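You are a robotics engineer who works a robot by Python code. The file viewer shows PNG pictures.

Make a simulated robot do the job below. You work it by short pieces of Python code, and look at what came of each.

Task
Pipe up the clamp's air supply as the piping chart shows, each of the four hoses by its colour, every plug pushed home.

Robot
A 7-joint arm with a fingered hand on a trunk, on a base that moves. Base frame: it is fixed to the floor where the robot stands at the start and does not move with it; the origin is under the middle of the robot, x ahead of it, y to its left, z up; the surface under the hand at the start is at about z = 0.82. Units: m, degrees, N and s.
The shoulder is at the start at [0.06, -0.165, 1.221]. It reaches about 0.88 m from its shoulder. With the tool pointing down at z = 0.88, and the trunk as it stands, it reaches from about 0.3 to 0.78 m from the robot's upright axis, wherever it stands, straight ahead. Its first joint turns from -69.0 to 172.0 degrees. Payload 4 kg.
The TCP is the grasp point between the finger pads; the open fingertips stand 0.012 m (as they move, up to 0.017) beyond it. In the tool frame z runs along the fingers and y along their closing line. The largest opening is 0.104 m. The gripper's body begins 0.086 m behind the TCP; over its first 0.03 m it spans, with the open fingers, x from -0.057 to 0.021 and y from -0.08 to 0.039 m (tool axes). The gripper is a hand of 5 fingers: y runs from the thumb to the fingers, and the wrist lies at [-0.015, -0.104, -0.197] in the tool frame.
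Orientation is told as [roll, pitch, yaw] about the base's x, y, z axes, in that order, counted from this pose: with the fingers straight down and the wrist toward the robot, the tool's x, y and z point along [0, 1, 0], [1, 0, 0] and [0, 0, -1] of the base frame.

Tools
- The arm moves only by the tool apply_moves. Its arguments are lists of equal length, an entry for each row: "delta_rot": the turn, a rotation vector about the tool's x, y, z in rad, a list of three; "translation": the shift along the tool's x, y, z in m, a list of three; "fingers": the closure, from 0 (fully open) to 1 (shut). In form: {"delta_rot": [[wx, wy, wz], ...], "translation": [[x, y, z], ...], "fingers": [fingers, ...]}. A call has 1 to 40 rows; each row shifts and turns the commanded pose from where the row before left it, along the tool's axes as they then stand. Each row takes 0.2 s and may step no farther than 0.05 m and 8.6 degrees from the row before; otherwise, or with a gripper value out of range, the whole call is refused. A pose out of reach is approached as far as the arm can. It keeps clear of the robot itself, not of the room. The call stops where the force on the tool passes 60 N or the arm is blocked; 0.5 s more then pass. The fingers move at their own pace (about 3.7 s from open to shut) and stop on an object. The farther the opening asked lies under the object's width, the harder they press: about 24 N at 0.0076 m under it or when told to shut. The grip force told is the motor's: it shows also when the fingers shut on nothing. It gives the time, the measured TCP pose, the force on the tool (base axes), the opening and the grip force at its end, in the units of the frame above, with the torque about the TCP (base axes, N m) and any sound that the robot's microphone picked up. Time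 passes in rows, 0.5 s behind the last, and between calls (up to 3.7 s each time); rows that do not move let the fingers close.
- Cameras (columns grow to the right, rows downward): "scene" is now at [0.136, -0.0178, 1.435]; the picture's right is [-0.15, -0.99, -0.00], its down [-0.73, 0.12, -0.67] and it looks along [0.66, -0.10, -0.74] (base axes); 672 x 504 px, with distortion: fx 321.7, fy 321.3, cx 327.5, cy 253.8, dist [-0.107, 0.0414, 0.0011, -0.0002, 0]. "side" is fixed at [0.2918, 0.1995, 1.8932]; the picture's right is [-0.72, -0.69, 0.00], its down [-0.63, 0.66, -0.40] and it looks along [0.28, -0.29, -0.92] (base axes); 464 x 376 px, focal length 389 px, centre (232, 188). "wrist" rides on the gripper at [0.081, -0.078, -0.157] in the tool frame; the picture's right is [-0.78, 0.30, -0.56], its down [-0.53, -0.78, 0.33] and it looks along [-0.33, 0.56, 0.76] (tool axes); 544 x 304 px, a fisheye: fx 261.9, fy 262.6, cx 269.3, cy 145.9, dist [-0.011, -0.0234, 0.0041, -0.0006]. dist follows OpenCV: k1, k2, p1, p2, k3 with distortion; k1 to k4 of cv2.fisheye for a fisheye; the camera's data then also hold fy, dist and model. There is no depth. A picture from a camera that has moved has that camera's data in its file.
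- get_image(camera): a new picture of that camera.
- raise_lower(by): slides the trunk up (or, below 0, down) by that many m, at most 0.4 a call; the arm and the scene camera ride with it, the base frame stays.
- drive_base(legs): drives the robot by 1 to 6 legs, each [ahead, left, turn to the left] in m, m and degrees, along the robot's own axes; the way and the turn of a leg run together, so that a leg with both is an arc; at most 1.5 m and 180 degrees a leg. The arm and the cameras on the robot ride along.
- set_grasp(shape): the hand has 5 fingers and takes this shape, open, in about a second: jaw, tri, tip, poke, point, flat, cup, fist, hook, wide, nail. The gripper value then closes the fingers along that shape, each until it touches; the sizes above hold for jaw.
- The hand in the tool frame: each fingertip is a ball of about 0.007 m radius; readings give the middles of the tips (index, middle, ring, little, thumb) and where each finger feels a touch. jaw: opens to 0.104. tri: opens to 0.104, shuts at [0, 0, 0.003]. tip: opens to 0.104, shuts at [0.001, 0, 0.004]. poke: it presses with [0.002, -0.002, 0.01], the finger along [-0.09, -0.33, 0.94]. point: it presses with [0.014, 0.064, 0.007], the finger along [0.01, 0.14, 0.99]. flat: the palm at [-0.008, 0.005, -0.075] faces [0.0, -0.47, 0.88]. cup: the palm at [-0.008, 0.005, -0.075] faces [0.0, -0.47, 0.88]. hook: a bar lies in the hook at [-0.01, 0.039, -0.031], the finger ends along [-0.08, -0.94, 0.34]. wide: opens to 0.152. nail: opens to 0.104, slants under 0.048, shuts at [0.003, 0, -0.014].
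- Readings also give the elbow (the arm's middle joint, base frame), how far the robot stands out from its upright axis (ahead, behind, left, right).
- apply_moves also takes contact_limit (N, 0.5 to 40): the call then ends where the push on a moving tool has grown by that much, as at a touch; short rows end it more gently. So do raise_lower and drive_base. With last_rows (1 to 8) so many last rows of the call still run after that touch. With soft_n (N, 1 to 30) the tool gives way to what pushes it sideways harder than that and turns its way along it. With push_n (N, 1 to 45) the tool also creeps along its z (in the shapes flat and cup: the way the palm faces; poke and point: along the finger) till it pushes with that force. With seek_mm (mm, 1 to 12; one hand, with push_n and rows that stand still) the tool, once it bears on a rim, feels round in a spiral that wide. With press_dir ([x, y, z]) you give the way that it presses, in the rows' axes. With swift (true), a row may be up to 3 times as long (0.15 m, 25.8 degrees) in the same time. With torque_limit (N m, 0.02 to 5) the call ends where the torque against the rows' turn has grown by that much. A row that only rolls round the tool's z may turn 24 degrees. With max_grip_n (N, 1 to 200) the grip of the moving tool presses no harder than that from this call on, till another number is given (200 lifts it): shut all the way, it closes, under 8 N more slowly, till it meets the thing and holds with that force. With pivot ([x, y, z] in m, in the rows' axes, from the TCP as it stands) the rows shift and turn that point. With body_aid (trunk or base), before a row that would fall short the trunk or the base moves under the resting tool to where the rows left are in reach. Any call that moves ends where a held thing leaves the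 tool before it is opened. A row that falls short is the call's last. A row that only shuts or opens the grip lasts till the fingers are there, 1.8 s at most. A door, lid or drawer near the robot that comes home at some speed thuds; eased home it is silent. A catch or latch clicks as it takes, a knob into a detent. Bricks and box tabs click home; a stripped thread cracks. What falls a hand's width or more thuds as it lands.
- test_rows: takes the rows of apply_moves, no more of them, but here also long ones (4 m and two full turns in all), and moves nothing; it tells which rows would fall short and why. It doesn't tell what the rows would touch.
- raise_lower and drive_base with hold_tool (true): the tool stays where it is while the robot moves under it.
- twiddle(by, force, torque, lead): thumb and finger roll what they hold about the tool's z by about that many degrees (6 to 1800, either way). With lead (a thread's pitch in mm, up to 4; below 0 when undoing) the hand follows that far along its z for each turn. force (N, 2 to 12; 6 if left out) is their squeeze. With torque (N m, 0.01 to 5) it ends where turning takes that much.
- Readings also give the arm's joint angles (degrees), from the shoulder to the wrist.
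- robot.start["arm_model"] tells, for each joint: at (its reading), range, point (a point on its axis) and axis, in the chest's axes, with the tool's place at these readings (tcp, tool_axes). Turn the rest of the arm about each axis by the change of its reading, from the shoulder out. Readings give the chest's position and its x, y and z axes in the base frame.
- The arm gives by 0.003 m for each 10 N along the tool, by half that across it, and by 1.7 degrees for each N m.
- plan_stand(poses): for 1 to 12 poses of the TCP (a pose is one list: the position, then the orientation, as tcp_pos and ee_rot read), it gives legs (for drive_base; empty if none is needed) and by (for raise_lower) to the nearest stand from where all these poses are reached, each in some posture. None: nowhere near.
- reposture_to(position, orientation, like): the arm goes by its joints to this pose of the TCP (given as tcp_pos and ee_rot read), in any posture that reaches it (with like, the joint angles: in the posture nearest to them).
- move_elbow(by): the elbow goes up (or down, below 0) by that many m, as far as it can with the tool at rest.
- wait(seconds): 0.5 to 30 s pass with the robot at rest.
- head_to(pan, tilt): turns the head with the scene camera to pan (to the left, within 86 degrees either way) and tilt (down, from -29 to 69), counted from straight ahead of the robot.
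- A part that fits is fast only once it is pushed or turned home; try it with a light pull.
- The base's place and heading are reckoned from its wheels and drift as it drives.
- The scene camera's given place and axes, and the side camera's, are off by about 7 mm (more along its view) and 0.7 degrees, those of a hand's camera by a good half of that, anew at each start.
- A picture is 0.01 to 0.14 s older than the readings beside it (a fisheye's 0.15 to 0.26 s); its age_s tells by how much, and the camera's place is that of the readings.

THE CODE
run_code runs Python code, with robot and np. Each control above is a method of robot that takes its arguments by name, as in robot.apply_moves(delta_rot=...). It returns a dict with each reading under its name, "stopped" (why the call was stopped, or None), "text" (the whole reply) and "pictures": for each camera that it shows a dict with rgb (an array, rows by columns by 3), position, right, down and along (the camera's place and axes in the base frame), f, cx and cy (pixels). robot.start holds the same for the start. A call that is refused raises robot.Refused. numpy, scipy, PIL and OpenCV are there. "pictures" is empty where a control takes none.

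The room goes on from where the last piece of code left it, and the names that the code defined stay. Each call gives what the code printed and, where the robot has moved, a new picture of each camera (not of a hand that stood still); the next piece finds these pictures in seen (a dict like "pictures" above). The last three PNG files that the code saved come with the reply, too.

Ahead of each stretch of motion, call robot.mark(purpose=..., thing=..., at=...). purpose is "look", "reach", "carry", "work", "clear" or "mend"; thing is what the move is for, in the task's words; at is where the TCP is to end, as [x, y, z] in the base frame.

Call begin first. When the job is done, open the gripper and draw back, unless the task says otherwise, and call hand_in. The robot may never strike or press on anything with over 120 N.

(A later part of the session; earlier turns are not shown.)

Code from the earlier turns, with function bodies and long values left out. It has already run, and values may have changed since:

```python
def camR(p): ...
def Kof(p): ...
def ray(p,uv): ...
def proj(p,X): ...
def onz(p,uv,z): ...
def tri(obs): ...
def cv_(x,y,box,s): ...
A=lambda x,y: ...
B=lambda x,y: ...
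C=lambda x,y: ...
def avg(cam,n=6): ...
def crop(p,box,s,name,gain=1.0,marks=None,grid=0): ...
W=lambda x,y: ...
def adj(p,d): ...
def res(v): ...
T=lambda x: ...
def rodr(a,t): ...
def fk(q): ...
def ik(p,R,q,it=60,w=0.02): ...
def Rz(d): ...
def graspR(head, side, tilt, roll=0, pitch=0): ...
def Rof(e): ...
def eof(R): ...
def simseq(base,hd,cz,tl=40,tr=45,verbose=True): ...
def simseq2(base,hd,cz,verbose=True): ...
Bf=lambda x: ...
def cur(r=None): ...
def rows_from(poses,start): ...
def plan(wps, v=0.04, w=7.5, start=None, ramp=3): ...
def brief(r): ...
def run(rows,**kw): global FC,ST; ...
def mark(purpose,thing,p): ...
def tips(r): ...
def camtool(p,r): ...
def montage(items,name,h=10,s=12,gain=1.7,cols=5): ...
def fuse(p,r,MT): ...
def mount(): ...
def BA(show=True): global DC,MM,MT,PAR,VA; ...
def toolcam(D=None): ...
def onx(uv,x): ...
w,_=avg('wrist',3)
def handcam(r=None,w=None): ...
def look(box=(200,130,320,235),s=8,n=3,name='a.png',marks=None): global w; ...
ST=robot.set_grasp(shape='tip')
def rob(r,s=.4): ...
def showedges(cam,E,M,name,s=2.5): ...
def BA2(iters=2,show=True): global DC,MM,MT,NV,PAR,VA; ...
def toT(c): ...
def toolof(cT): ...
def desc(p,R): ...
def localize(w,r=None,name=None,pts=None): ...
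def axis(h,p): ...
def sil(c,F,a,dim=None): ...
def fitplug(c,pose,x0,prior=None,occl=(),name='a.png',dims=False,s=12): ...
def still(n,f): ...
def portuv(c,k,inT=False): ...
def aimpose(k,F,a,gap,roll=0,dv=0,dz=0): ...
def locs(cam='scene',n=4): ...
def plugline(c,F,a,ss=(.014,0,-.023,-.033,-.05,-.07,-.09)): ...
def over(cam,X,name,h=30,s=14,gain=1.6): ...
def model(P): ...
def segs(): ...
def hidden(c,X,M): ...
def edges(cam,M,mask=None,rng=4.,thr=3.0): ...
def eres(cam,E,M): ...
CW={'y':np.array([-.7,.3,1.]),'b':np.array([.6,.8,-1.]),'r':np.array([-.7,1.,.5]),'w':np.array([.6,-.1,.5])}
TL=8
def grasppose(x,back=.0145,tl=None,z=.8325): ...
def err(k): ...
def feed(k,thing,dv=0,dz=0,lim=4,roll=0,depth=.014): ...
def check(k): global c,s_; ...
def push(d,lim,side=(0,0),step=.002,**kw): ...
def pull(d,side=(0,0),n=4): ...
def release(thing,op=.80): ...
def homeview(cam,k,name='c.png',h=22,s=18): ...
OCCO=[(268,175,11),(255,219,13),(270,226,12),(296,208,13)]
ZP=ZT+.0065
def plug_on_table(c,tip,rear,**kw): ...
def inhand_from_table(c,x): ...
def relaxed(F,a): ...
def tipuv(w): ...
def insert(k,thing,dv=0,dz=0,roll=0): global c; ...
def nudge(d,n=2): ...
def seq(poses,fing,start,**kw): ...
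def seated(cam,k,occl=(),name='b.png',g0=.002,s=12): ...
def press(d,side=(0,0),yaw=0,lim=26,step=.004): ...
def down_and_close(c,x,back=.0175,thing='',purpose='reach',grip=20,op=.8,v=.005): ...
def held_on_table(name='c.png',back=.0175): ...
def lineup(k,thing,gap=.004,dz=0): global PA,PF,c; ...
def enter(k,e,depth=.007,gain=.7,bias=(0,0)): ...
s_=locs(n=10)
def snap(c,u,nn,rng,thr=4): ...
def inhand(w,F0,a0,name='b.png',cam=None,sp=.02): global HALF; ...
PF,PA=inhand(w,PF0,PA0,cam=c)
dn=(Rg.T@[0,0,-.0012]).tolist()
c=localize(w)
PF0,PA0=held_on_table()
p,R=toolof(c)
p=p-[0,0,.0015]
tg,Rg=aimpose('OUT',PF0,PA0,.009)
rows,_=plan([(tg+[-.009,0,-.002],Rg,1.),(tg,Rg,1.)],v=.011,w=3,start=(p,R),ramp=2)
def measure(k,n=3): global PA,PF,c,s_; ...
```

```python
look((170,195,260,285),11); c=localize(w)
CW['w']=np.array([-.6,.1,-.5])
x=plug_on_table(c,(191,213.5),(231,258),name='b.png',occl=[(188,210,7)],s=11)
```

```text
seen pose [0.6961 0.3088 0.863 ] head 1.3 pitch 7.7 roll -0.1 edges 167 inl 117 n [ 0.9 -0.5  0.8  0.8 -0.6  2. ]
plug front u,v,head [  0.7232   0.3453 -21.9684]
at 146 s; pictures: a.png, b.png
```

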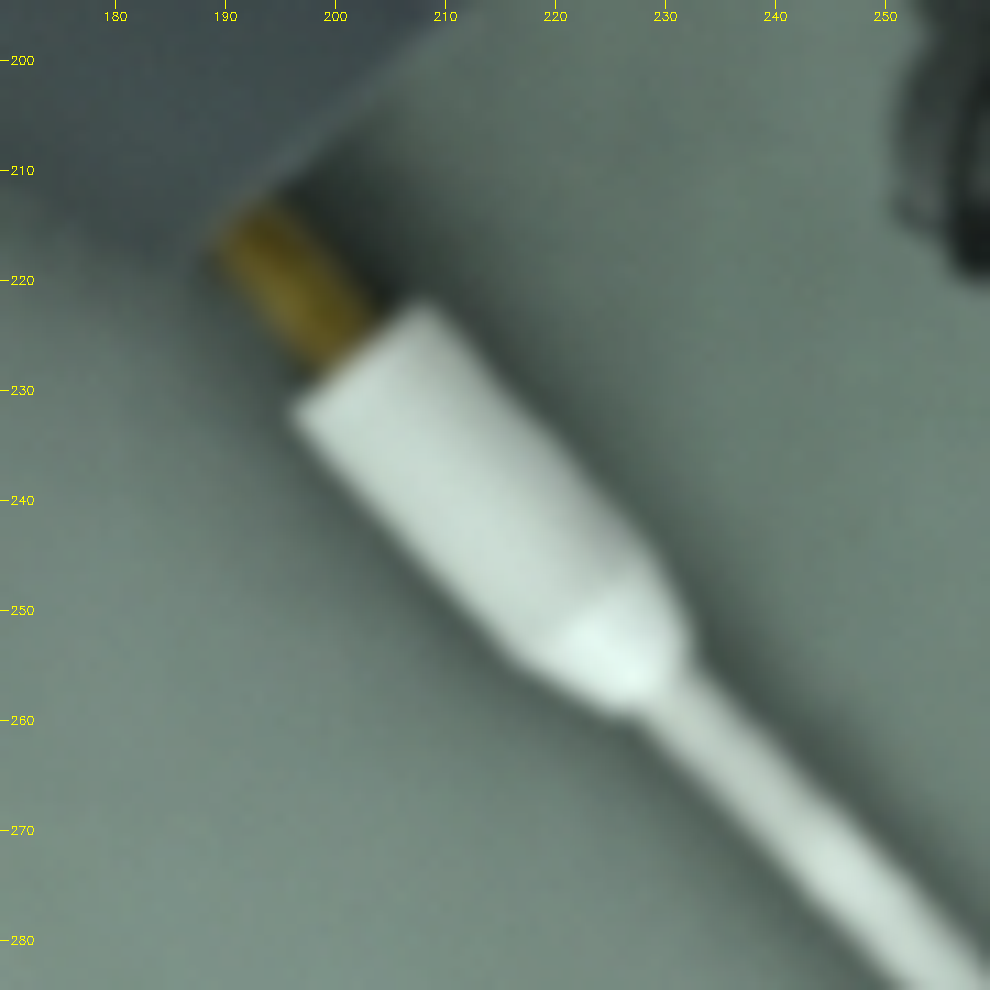

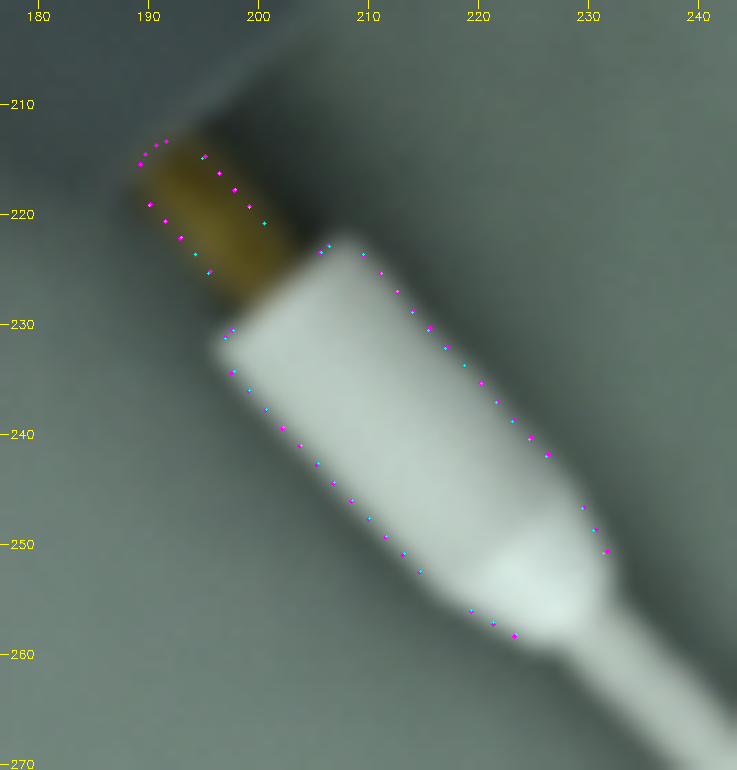

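```python
from PIL import Image
s_=locs(); sd=locs('side'); w,_=avg('wrist',3)
Image.fromarray(s_['rgb']).resize((1344,1008),Image.LANCZOS).save('a.png')
Image.fromarray(sd['rgb']).resize((928,752),Image.LANCZOS).save('b.png')
Image.fromarray(w['rgb']).resize((1088,608),Image.LANCZOS).save('c.png')
print(ST['text'])
```

```text
clock: 143.5
tcp_pos: [0.7409, 0.1797, 0.8633]
ee_rot: [7.6, 0.0, -99.0]
contact_force: [-0.7, 0.0, -0.7]
wrist_torque: [0.04, 0.01, 0.01]
grip_width: 0.0067
gripper_force: 10.4
shape: tip
fingertips: [[0.0009, 0.0097, 0.003], [-0.0083, -0.0038, -0.0538], [-0.0249, -0.0061, -0.0619], [-0.0374, -0.0066, -0.0673], [-0.0004, -0.0114, 0.0034]]
touch: [[0.0005, 0.0063, 0.0047], -, -, -, [0.0003, -0.008, 0.0053]]
joint angles: [87.9, 10.4, -116.5, 74.3, -101.1, 97.8, -12.1]
elbow: [0.568, 0.0401, 1.1986]
joints allow a turn about the tool's z of: [200.0, -150.0]
trunk travel left (down, up): [-0.714, 0.196]
robot x, y, heading: [0.1692, 0.2482, 0.5]
stands out: [0.598, 0.24, 0.24, 0.288]
chest position: [0.1724, 0.2465, 1.2194]
chest axes: [[1.0, 0.0045, -0.0033], [-0.0045, 1.0, 0.0012], [0.0033, -0.0012, 1.0]]
head pan, tilt: [-8.8, 47.8]
at 146 s; pictures: a.png, b.png, c.png
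```

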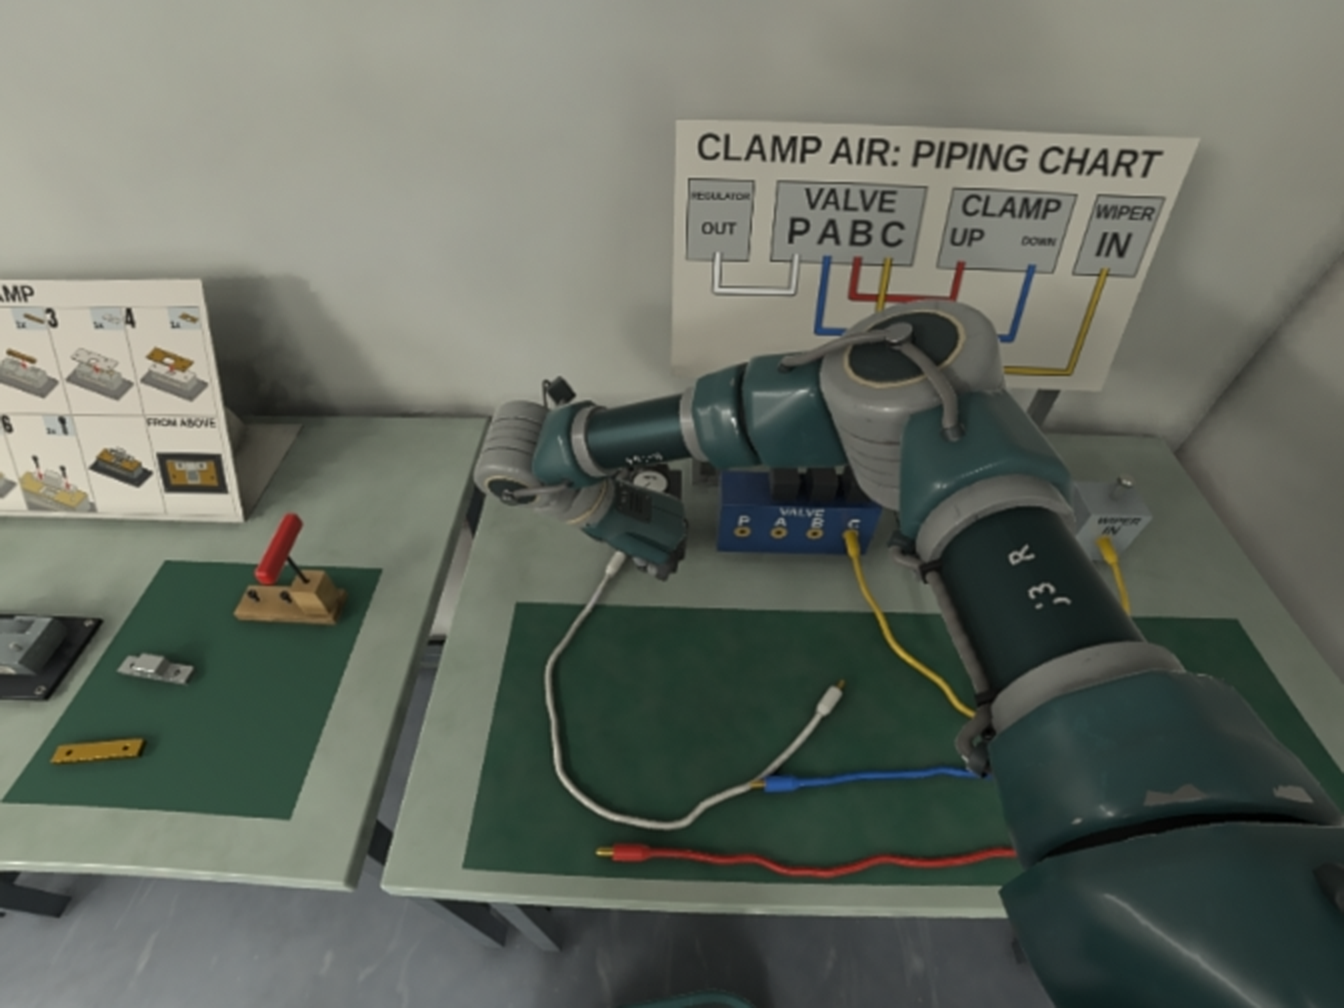

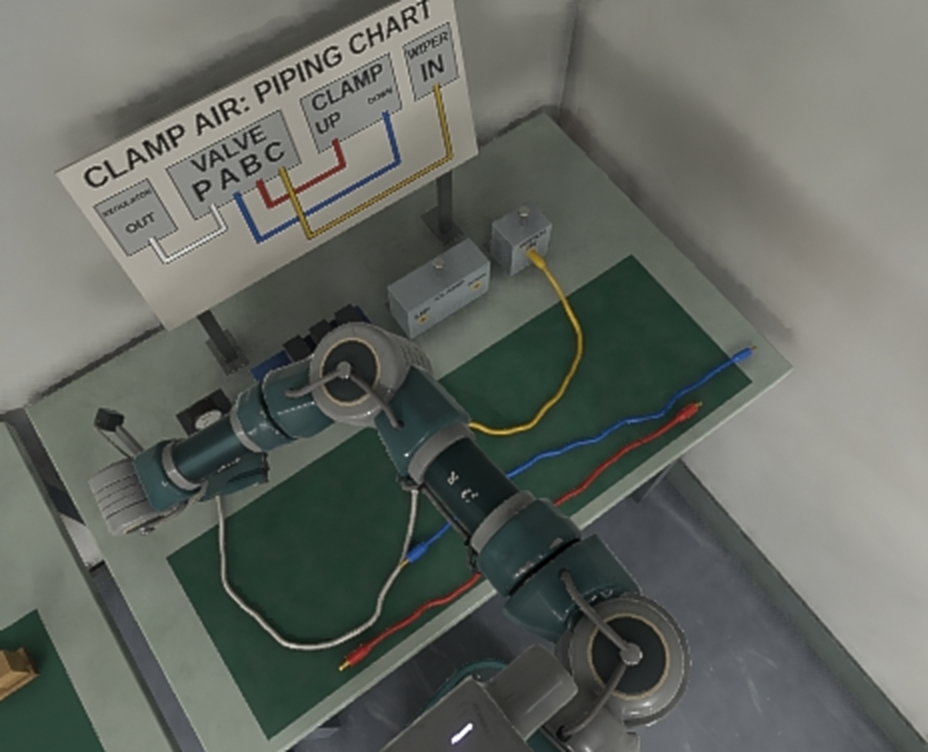

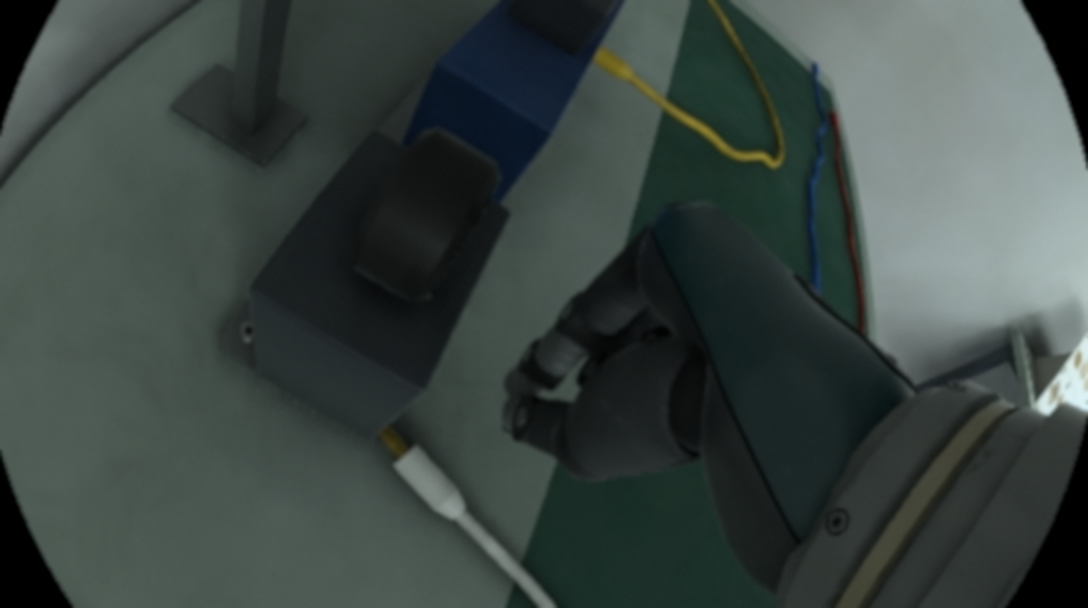

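```python
TL=3; RL=2
def grasppose(x,back=.0145,tl=None,z=.8325):
    tl=TL if tl is None else tl
    R=graspR(x[2],1,tl,RL); p=np.array([x[0],x[1],0])-back*axis(x[2],0)-R@[0,-.0012,.0048]; p[2]=z
    return p,R
c=localize(w)
print(x)
pg,Rg=grasppose(x,.0175); print(pg)
st=toolof(c)
rows,poses=plan([(pg+[-.002,0,.021],Rg,.8)],v=.012,w=6,start=st,ramp=2)
rows['fingers']=[.8]*len(rows['fingers'])
print(len(poses), robot.test_rows(**rows)['text'])
mark('mend','white hose plug',pg)
run(rows)
look((170,130,330,260),6); c=localize(w)
s_=locs(); over(s_,[[x[0],x[1],ZP]],'c.png',h=40,s=10)
```

```text
seen pose [0.6961 0.309  0.8631] head 1.3 pitch 7.7 roll -0.1 edges 165 inl 118 n [ 0.9 -0.4  0.8  0.8 -0.6  2. ]
[  0.7232   0.3453 -21.9684]
[0.7062 0.3507 0.8325]
5 every row is in reach
fingertips at the last pose, as now bent (base frame): [[0.756, 0.213, 0.849], [0.748, 0.225, 0.901], [0.735, 0.236, 0.909], [0.725, 0.244, 0.914], [0.759, 0.225, 0.85]]
stopped: None | T [0.705  0.3513 0.8549] head -22.0 pitch 3.0 roll 2.0 F [ 0.5  0.1 -0.9]
  clock: 148.6 | wrist_torque: [0.0, 0.0, -0.01] | grip_width: 0.022 | gripper_force: 0.0 | fingertips: [[0.0006, 0.019, 0.0042], [-0.0089, -0.0051, -0.0465], [-0.0252, -0.0075, -0.0549], [-0.0363, -0.0077, -0.062], [-0.0009, -0.0192, 0.0031]] | joint angles: [81.7, -0.7, -110.3, 46.0, -90.6, 103.7, -9.2] | elbow: [0.5644, 0.1074, 1.1616] | joints allow a turn about the tool's z of: [180.0, -170.0] | chest position: [0.1725, 0.2469, 1.2194]
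seen pose [0.7048 0.3508 0.8538] head -22.0 pitch 3.0 roll 2.0 edges 79 inl 51 n [ 0.  -0.2  0.6  0.3 -0.3  0.1]
at 149 s; pictures: scene, wrist, side, a.png, c.png
```

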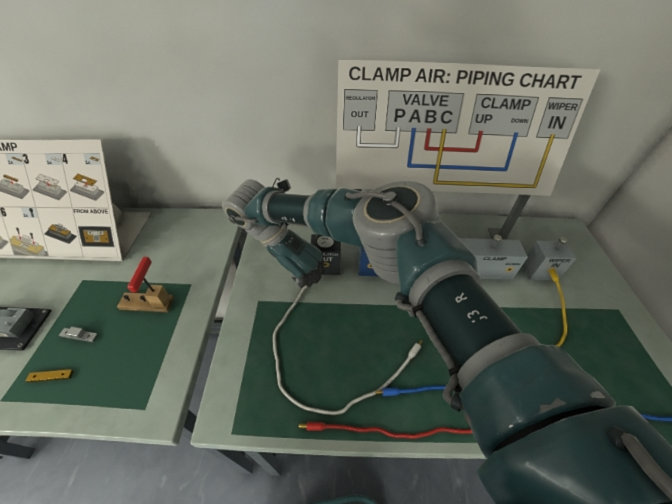

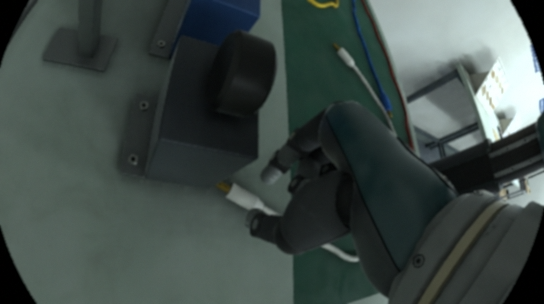

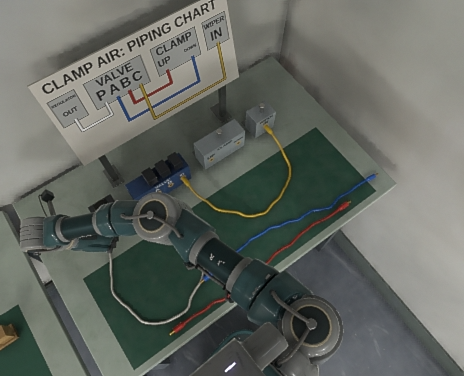

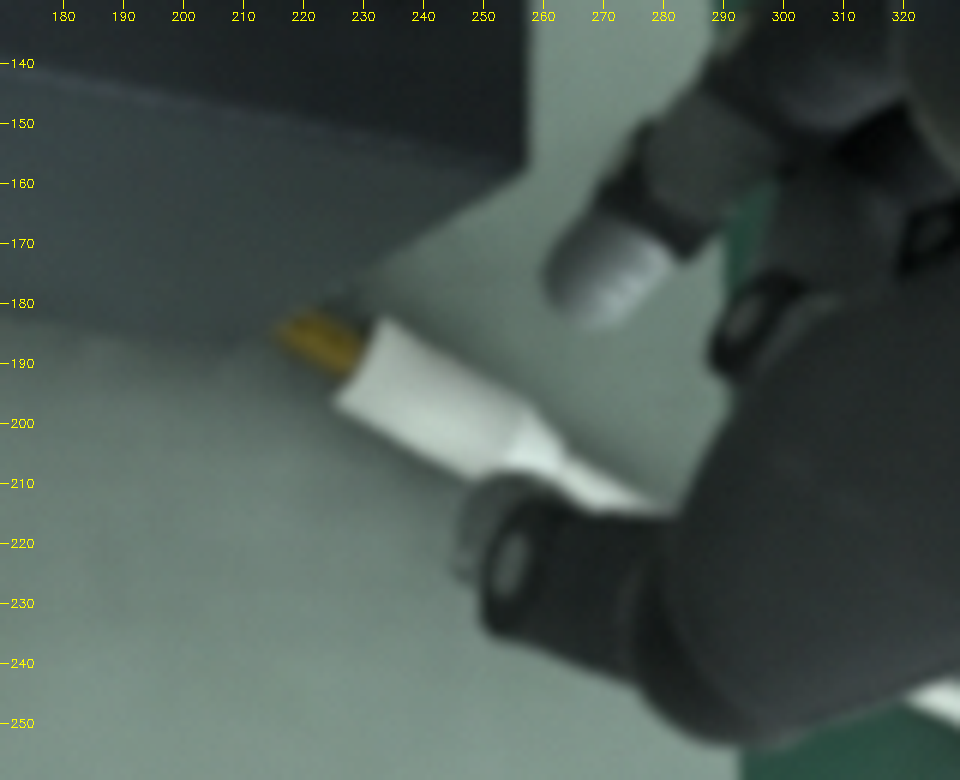

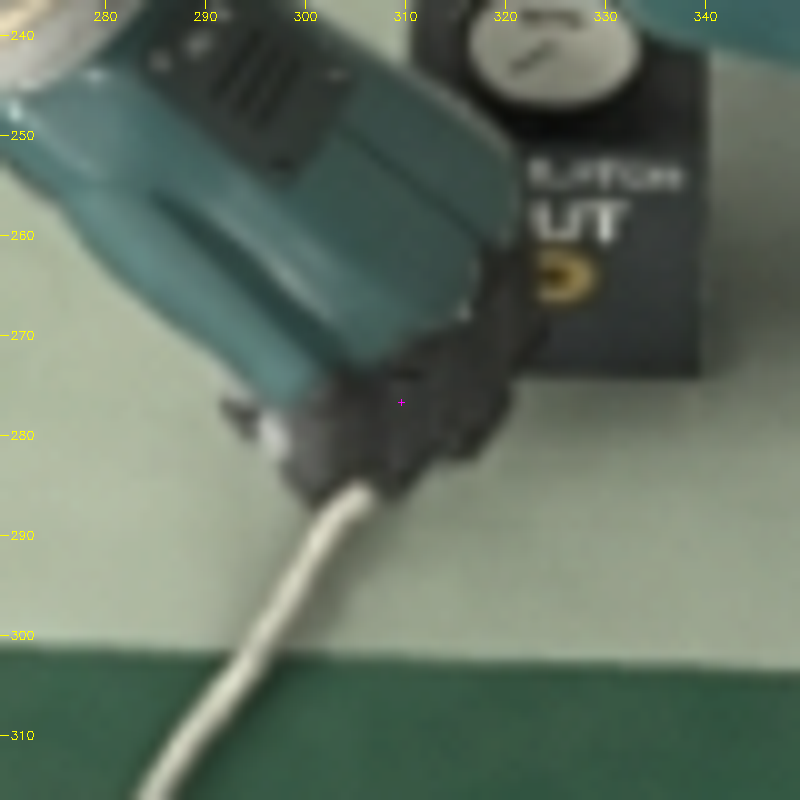

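```python
CW['w']=np.array([-.6,.1,-.5]); 
x=plug_on_table(c,(215,183),(262,206),occl=OCCO,name='b.png')
def down_and_close(c,x,back=.0175,thing='',purpose='reach',grip=17,op=.8,v=.005):
    pg,Rg=grasppose(x,back); st=toolof(c); mark(purpose,thing,pg)
    wps=[]
    if st[0][2]>.848: wps.append((pg+[0,0,.012],Rg,op))
    wps+=[(pg+[0,0,.0012],Rg,op)]
    rows,_=plan(wps,v=v,w=3,start=st,ramp=1)
    dn=(Rg.T@[0,0,-.0012]).tolist()
    for i in range(4): rows['translation'].append(dn); rows['delta_rot'].append([0,0,0]); rows['fingers'].append(op)
    r=run(rows,contact_limit=5)
    if r['tcp_pos'][2]<.8352:
        k=np.clip((6-r['contact_force'][2])/4,0,1.3)
        run(dict(delta_rot=[[0,0,0]]*2,translation=[[k*v for v in dn],[0,0,0]],fingers=[op,1.]),max_grip_n=grip)
    else: print('STOPPED HIGH, not closing')
if abs(x[0]-.7232)<.003 and abs(x[1]-.3453)<.003:
    down_and_close(c,x,.0175,'white hose plug','mend')
    look((190,140,320,250),7); c=localize(w)
```

```text
plug front u,v,head [  0.7218   0.3454 -22.4584]
stopped: stopped in row 9: the force on the tool changed by as much as was asked; the commanded pose now lies on the row's line, as far along as the tool got | T [0.7052 0.3496 0.8336] head -22.5 pitch 2.8 roll 1.9 F [ 0.9 -0.5  0.9]
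  clock: 150.8 | wrist_torque: [0.0, -0.01, -0.02] | grip_width: 0.022 | gripper_force: 0.0 | fingertips: [[0.0005, 0.0186, 0.0038], [-0.0089, -0.0051, -0.0465], [-0.0252, -0.0075, -0.0549], [-0.0363, -0.0077, -0.062], [-0.0009, -0.0192, 0.0031]] | touch: [[0.0025, 0.0192, 0.0127], -, -, -, -] | joint angles: [76.8, -1.3, -103.8, 42.3, -98.7, 105.1, -10.5] | elbow: [0.5553, 0.1133, 1.1378] | joints allow a turn about the tool's z of: [60.0, -170.0] | chest position: [0.1734, 0.2464, 1.2199] | stopped in row 9: the force on the tool changed by as much as was asked; the commanded pose now lies on the row's line, as far along as the tool got
stopped: None | T [0.7055 0.3498 0.8331] head -22.5 pitch 3.0 roll 2.0 F [ 0.5 -0.9  2.6]
  clock: 152.5 | wrist_torque: [-0.02, 0.01, -0.05] | grip_width: 0.008 | gripper_force: 16.5 | fingertips: [[0.0008, 0.0087, 0.0039], [-0.008, -0.0027, -0.0524], [-0.0249, -0.0067, -0.0595], [-0.0364, -0.0081, -0.0664], [0.0001, -0.0115, 0.0024]] | touch: [[0.0019, 0.0047, 0.0051], -, -, -, [0.0, -0.0067, 0.0045]] | joint angles: [76.7, -1.3, -103.8, 42.3, -98.7, 105.0, -10.4] | elbow: [0.5601, 0.1119, 1.1378] | joints allow a turn about the tool's z of: [60.0, -170.0] | chest position: [0.1729, 0.2464, 1.22]
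seen pose [0.7048 0.3496 0.833 ] head -22.6 pitch 2.9 roll 1.9 edges 53 inl 30 n [ 0.6 -0.7  0.4  0.   0.3 -0. ]
at 153 s; pictures: scene, wrist, side, b.png, a.png
```

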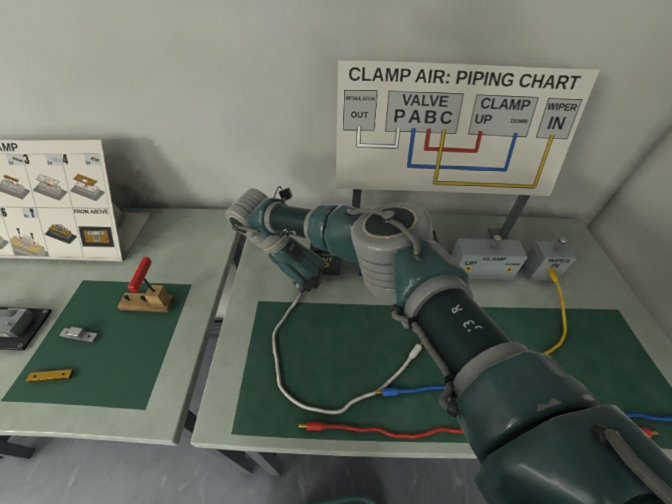

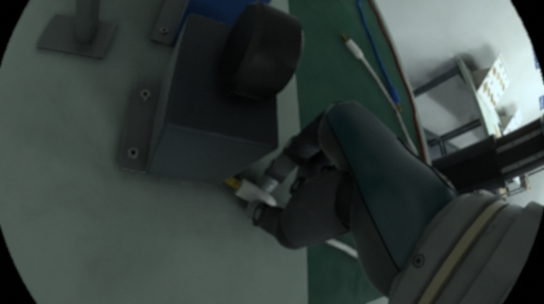

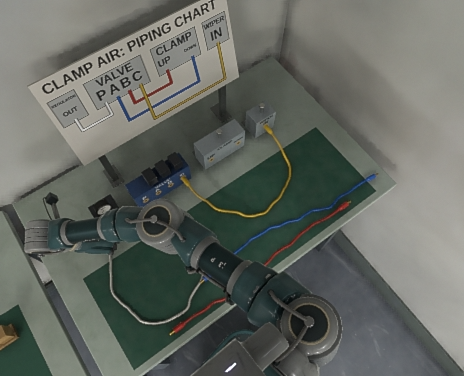

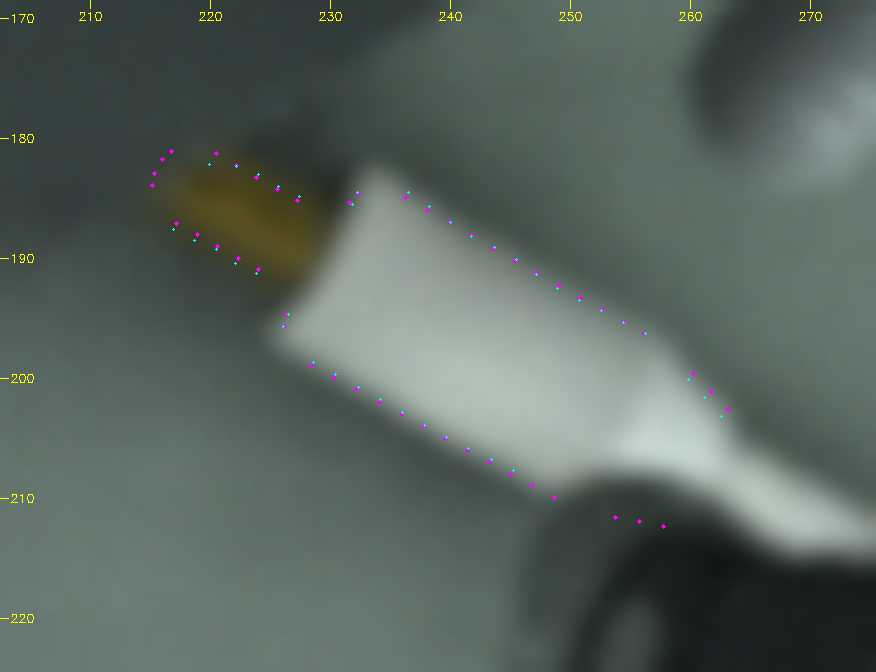

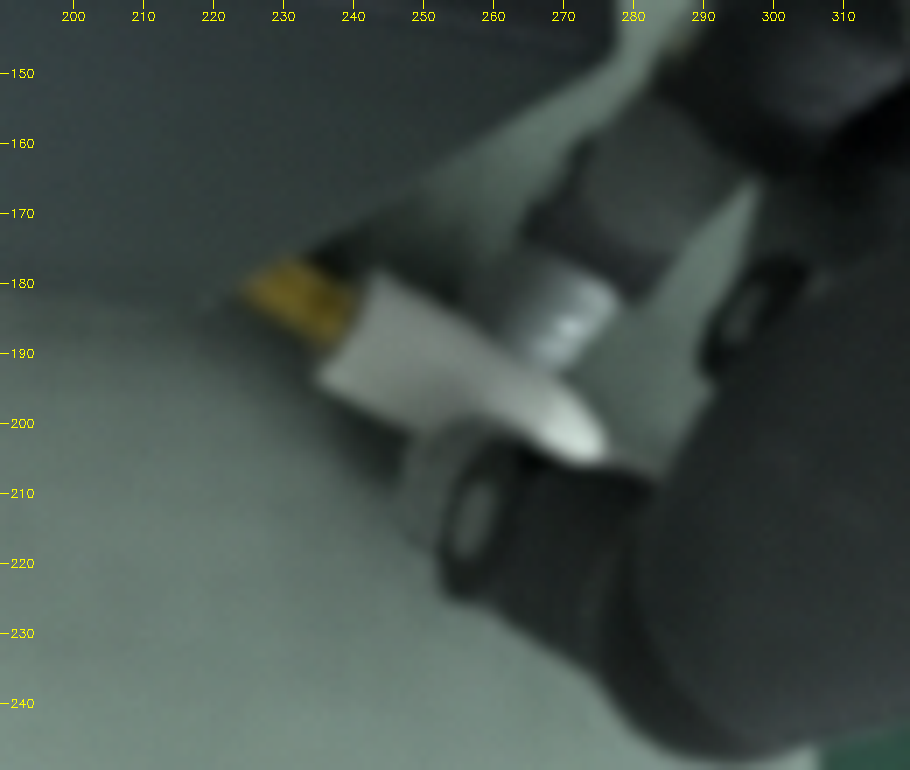

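```python
p,R=toolof(c)
R1=graspR(-22.5,1,3,0.5)
mark('mend','white hose plug',p+[0,0,-.002])
seq([(p,R),(p,R),(p+[0,0,-.001],R1),(p+[0,0,-.002],R1)],[.86]*4,(p,R))
```

```text
stopped: None | T [0.7052 0.3508 0.8313] head -22.7 pitch 3.2 roll 0.8 F [ 0.5 -0.2  4.6]
  clock: 154.6 | wrist_torque: [-0.02, 0.01, 0.01] | grip_width: 0.0144 | gripper_force: 3.6 | fingertips: [[0.0008, 0.0096, 0.0031], [-0.0081, -0.0028, -0.0529], [-0.0255, -0.0071, -0.0609], [-0.036, -0.007, -0.0654], [-0.0001, -0.0135, 0.0026]] | touch: [[0.0025, 0.0072, 0.0051], -, -, -, [0.0001, -0.0078, 0.0032]] | joint angles: [74.8, -2.5, -100.2, 39.6, -103.3, 107.1, -11.6] | elbow: [0.5529, 0.1198, 1.1271] | joints allow a turn about the tool's z of: [30.0, -170.0] | chest position: [0.1713, 0.2473, 1.2201]
at 155 s; pictures: scene, wrist, side
```

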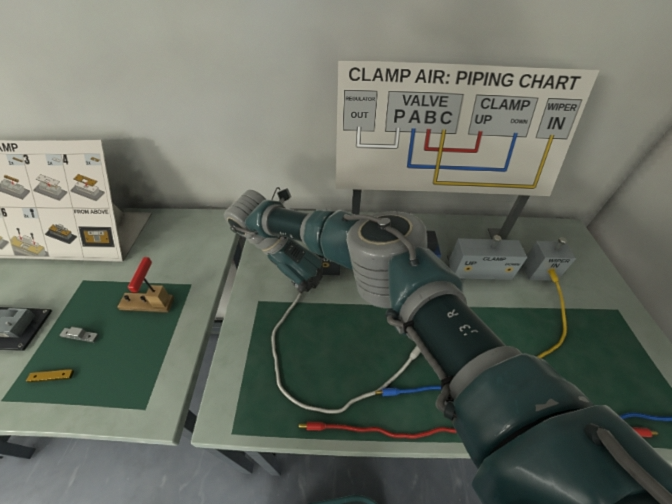

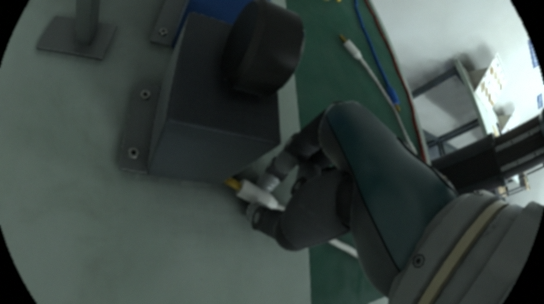

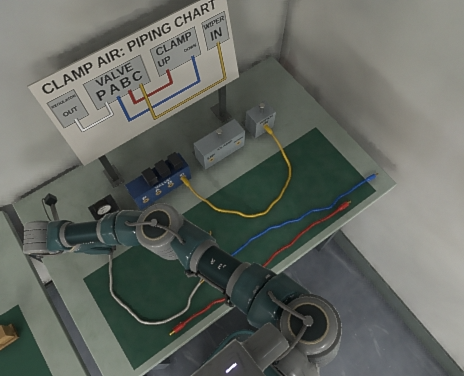

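```python
p=p+[0,0,-.002]
R2=graspR(-22.5,1,3,-1.5)
seq([(p+[0,0,-.0006],R2),(p+[0,0,-.0006],R2),(p+[0,0,-.0006],R2)],[.86,.86,1.],(p,R1),max_grip_n=16)
look((190,140,320,250),7,n=2); c=localize(w)
PF0,PA0=held_on_table()
```

```text
stopped: None | T [0.7052 0.3517 0.8311] head -22.6 pitch 3.1 roll -1.0 F [0.1 0.8 5.5]
  clock: 157.3 | mean force: [0.26, 0.7, 6.25] | wrist_torque: [0.04, -0.06, 0.0] | grip_width: 0.0107 | gripper_force: 16.1 | fingertips: [[0.0008, 0.0096, 0.0031], [-0.0078, -0.0036, -0.0554], [-0.0248, -0.0056, -0.0641], [-0.0361, -0.0062, -0.0683], [-0.0001, -0.0126, 0.0017]] | touch: [[0.001, 0.0053, 0.0042], -, -, -, [0.0011, -0.0082, 0.0046]] | joint angles: [74.6, -4.9, -100.9, 35.4, -103.5, 108.1, -13.7] | elbow: [0.5538, 0.1333, 1.1297] | joints allow a turn about the tool's z of: [20.0, -170.0] | chest position: [0.1711, 0.2477, 1.2201]
seen pose [0.7045 0.3507 0.831 ] head -22.6 pitch 3.1 roll -1.0 edges 65 inl 43 n [ 0.5 -0.5  1.6 -0.2 -0.   0.7]
plug front u,v,head [  0.7217   0.347  -23.7745]
in hand: front [ 0.017  -0.0033  0.0048] axis [0.9983 0.0194 0.0543] at x=0 [ 0.     -0.0036  0.0039]
at 157 s; pictures: scene, wrist, side, a.png, c.png
```

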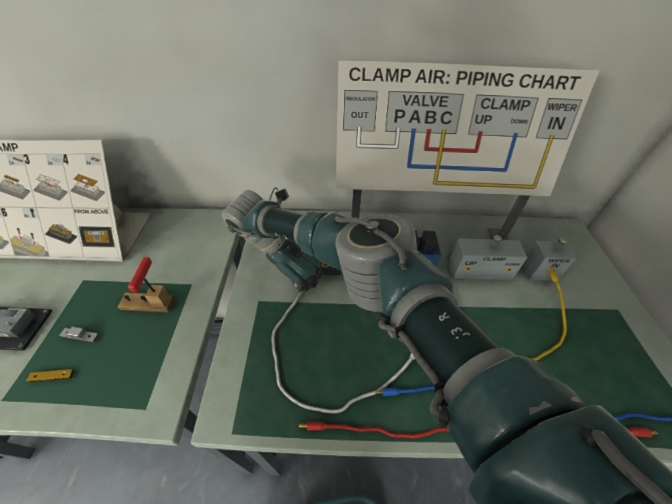

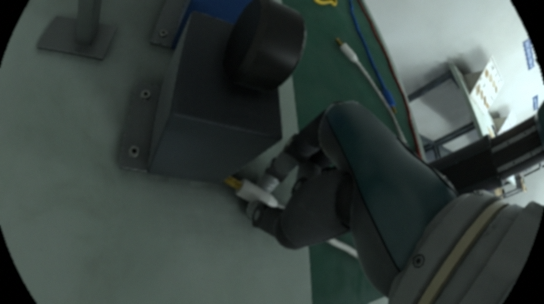

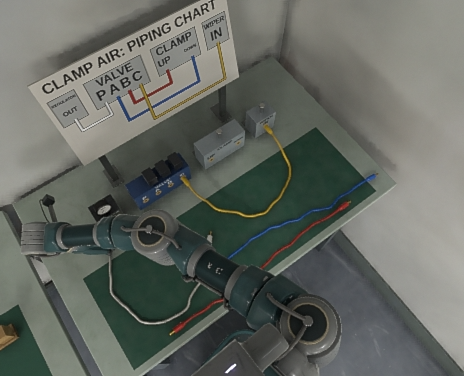

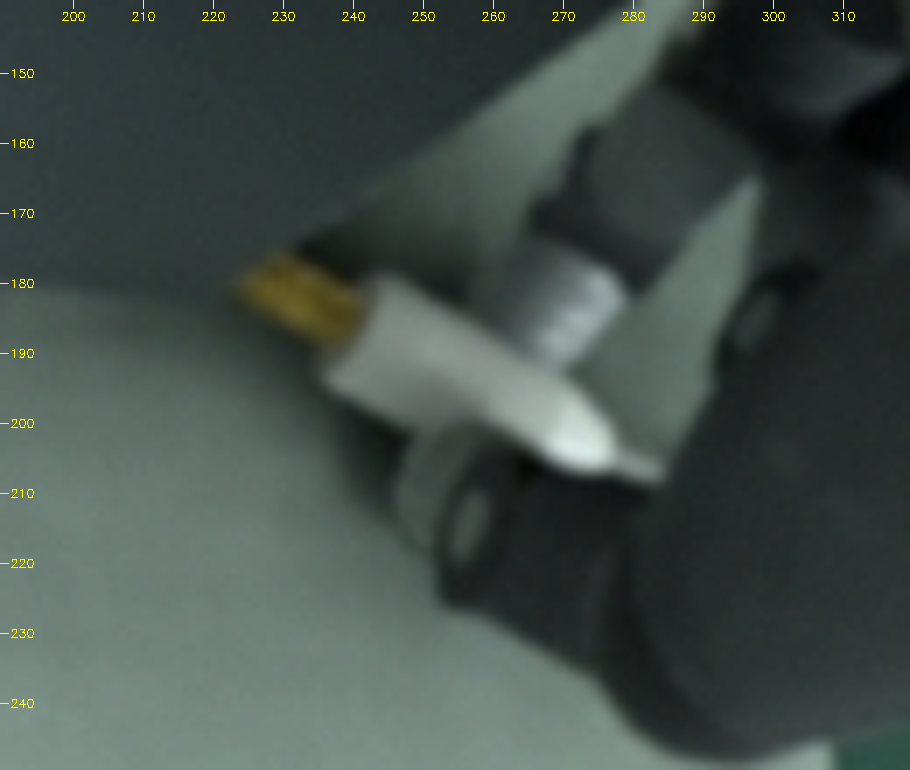

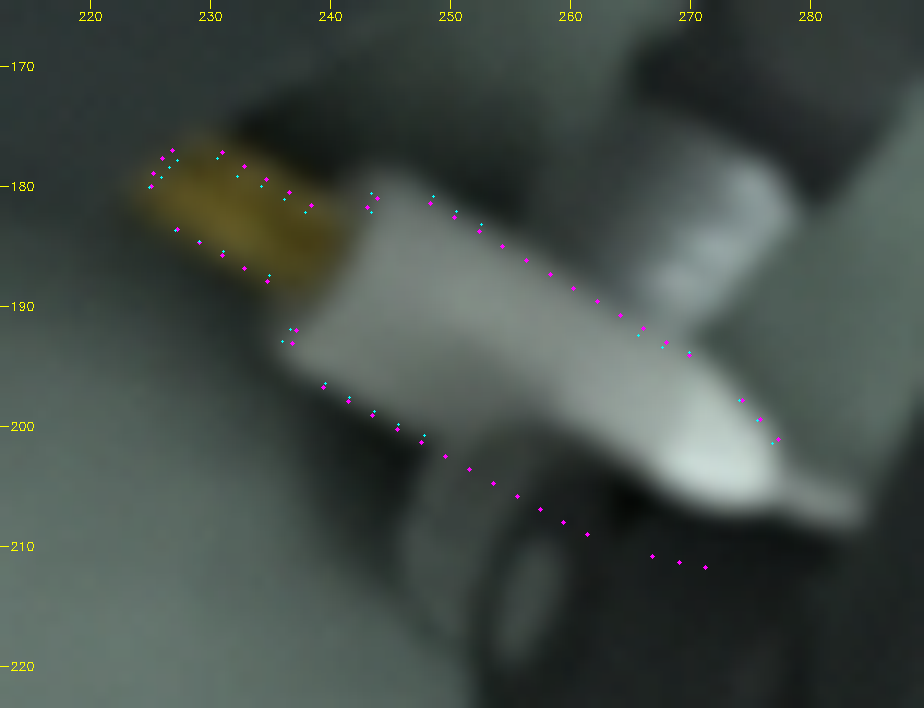

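```python
F_,A_=relaxed(PF0,PA0); F_=F_+[0,.001,.0006]
p1,Rg=aimpose('OUT',F_,A_,.014); st=toolof(c); print(p1)
rows,poses=plan([(st[0]+[-.006,.002,.008],st[1],1.),(p1+[-.004,.004,0],Rg,1.),(p1,Rg,1.)],v=.009,w=4,start=st,ramp=2)
print(len(poses)); mark('carry','white hose plug to regulator OUT',p1); run(rows)
PF0=PF0+[0,.0005,.0006]
e=measure('OUT',n=2)
```

```text
[0.6915 0.3071 0.8636]
10
stopped: None | T [0.6917 0.3076 0.8617] head -1.9 pitch 3.1 roll -0.3 F [ 0.2 -0.2  0.6]
  clock: 160.3 | wrist_torque: [-0.01, -0.01, -0.03] | grip_width: 0.0105 | gripper_force: 16.5 | fingertips: [[0.0008, 0.0096, 0.0031], [-0.0078, -0.0018, -0.058], [-0.0247, -0.004, -0.0639], [-0.0374, -0.0049, -0.0705], [0.0, -0.0127, 0.0023]] | touch: [[0.0013, 0.0044, 0.004], -, -, -, [0.0002, -0.0069, 0.0027]] | joint angles: [80.4, 11.9, -103.8, 70.2, -107.4, 107.1, -16.3] | elbow: [0.5616, 0.0355, 1.158] | joints allow a turn about the tool's z of: [200.0, -150.0] | chest position: [0.1737, 0.2463, 1.2205]
seen pose [0.6906 0.3071 0.8625] head -1.9 pitch 3.1 roll -0.4 edges 153 inl 111 n [ 0.5  0.1 -0.3  0.7  0.1  1.3]
shift mm [-0.54 -0.37  0.02] pitch/yaw deg [0.1 1.6] front [ 0.0164 -0.0027  0.0054] axis [0.9975 0.0472 0.0526] tip [ 0.0304 -0.002   0.0061]
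tip-port mm [-15.47  -1.54  -1.  ] plug head -4.6 pitch 0.1
at 163 s; pictures: scene, wrist, side, a.png, b.png, c.png
```

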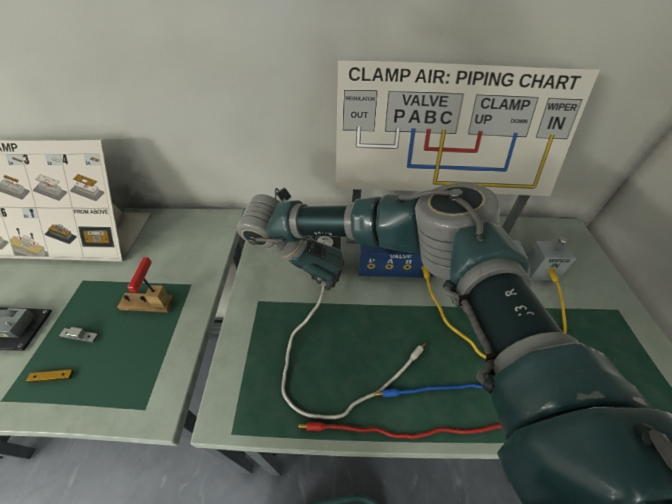

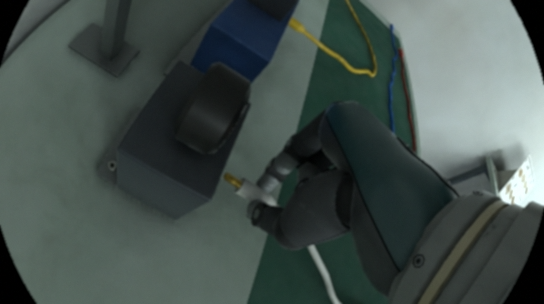

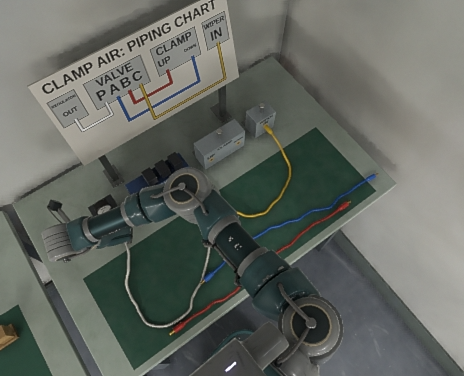

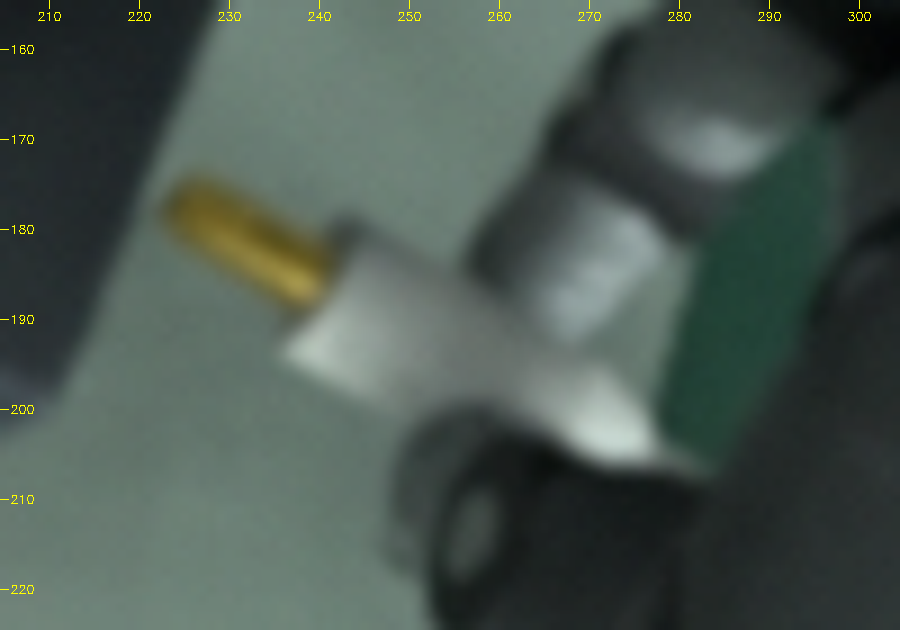

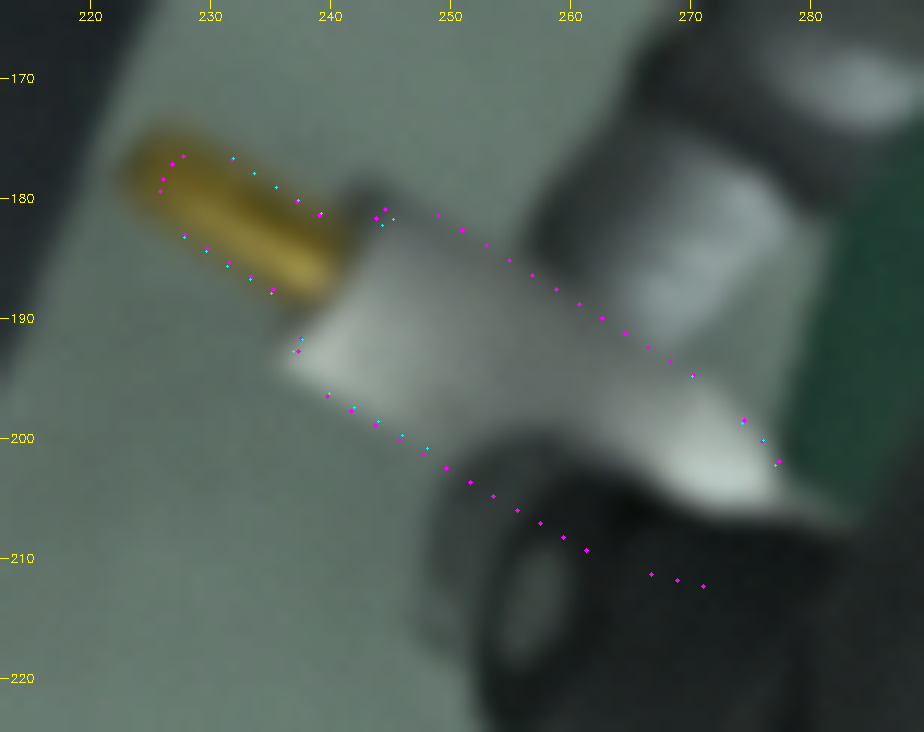

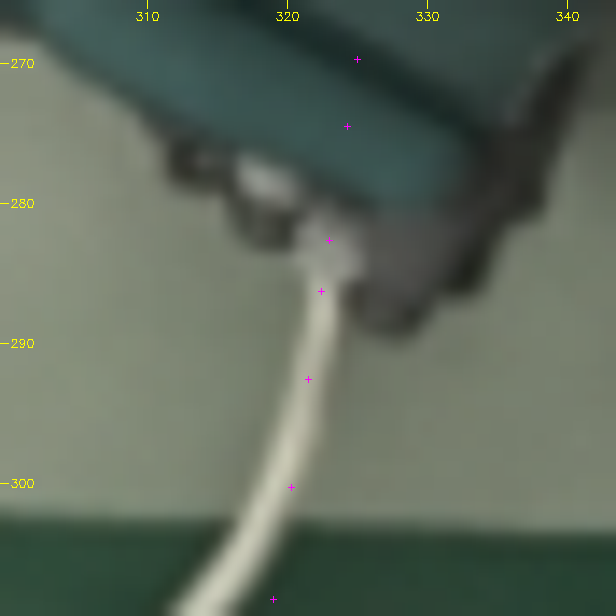

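```python
CW['w']=np.array([-2.2,2.9,-.9])
F_,A_=inhand(w,PF0+[.0008,0,0],PA0,cam=c)
PF,PA=F_,A_; err('OUT')
Y=tipuv(w); sub=Y[165:215,215:285]; im=np.clip((sub+120)/120*255,0,255).astype(np.uint8)
Image.fromarray(im).resize((70*12,50*12),Image.BICUBIC).save('a.png')
```

```text
shift mm [0.94 0.5  0.04] pitch/yaw deg [-0.  -0.4] front [ 0.0187 -0.0024  0.0055] axis [0.9984 0.0127 0.0549] tip [ 0.0327 -0.0022  0.0063]
tip-port mm [-13.16  -1.44  -1.04] plug head -2.6 pitch -0.0
at 163 s; pictures: b.png, a.png
```

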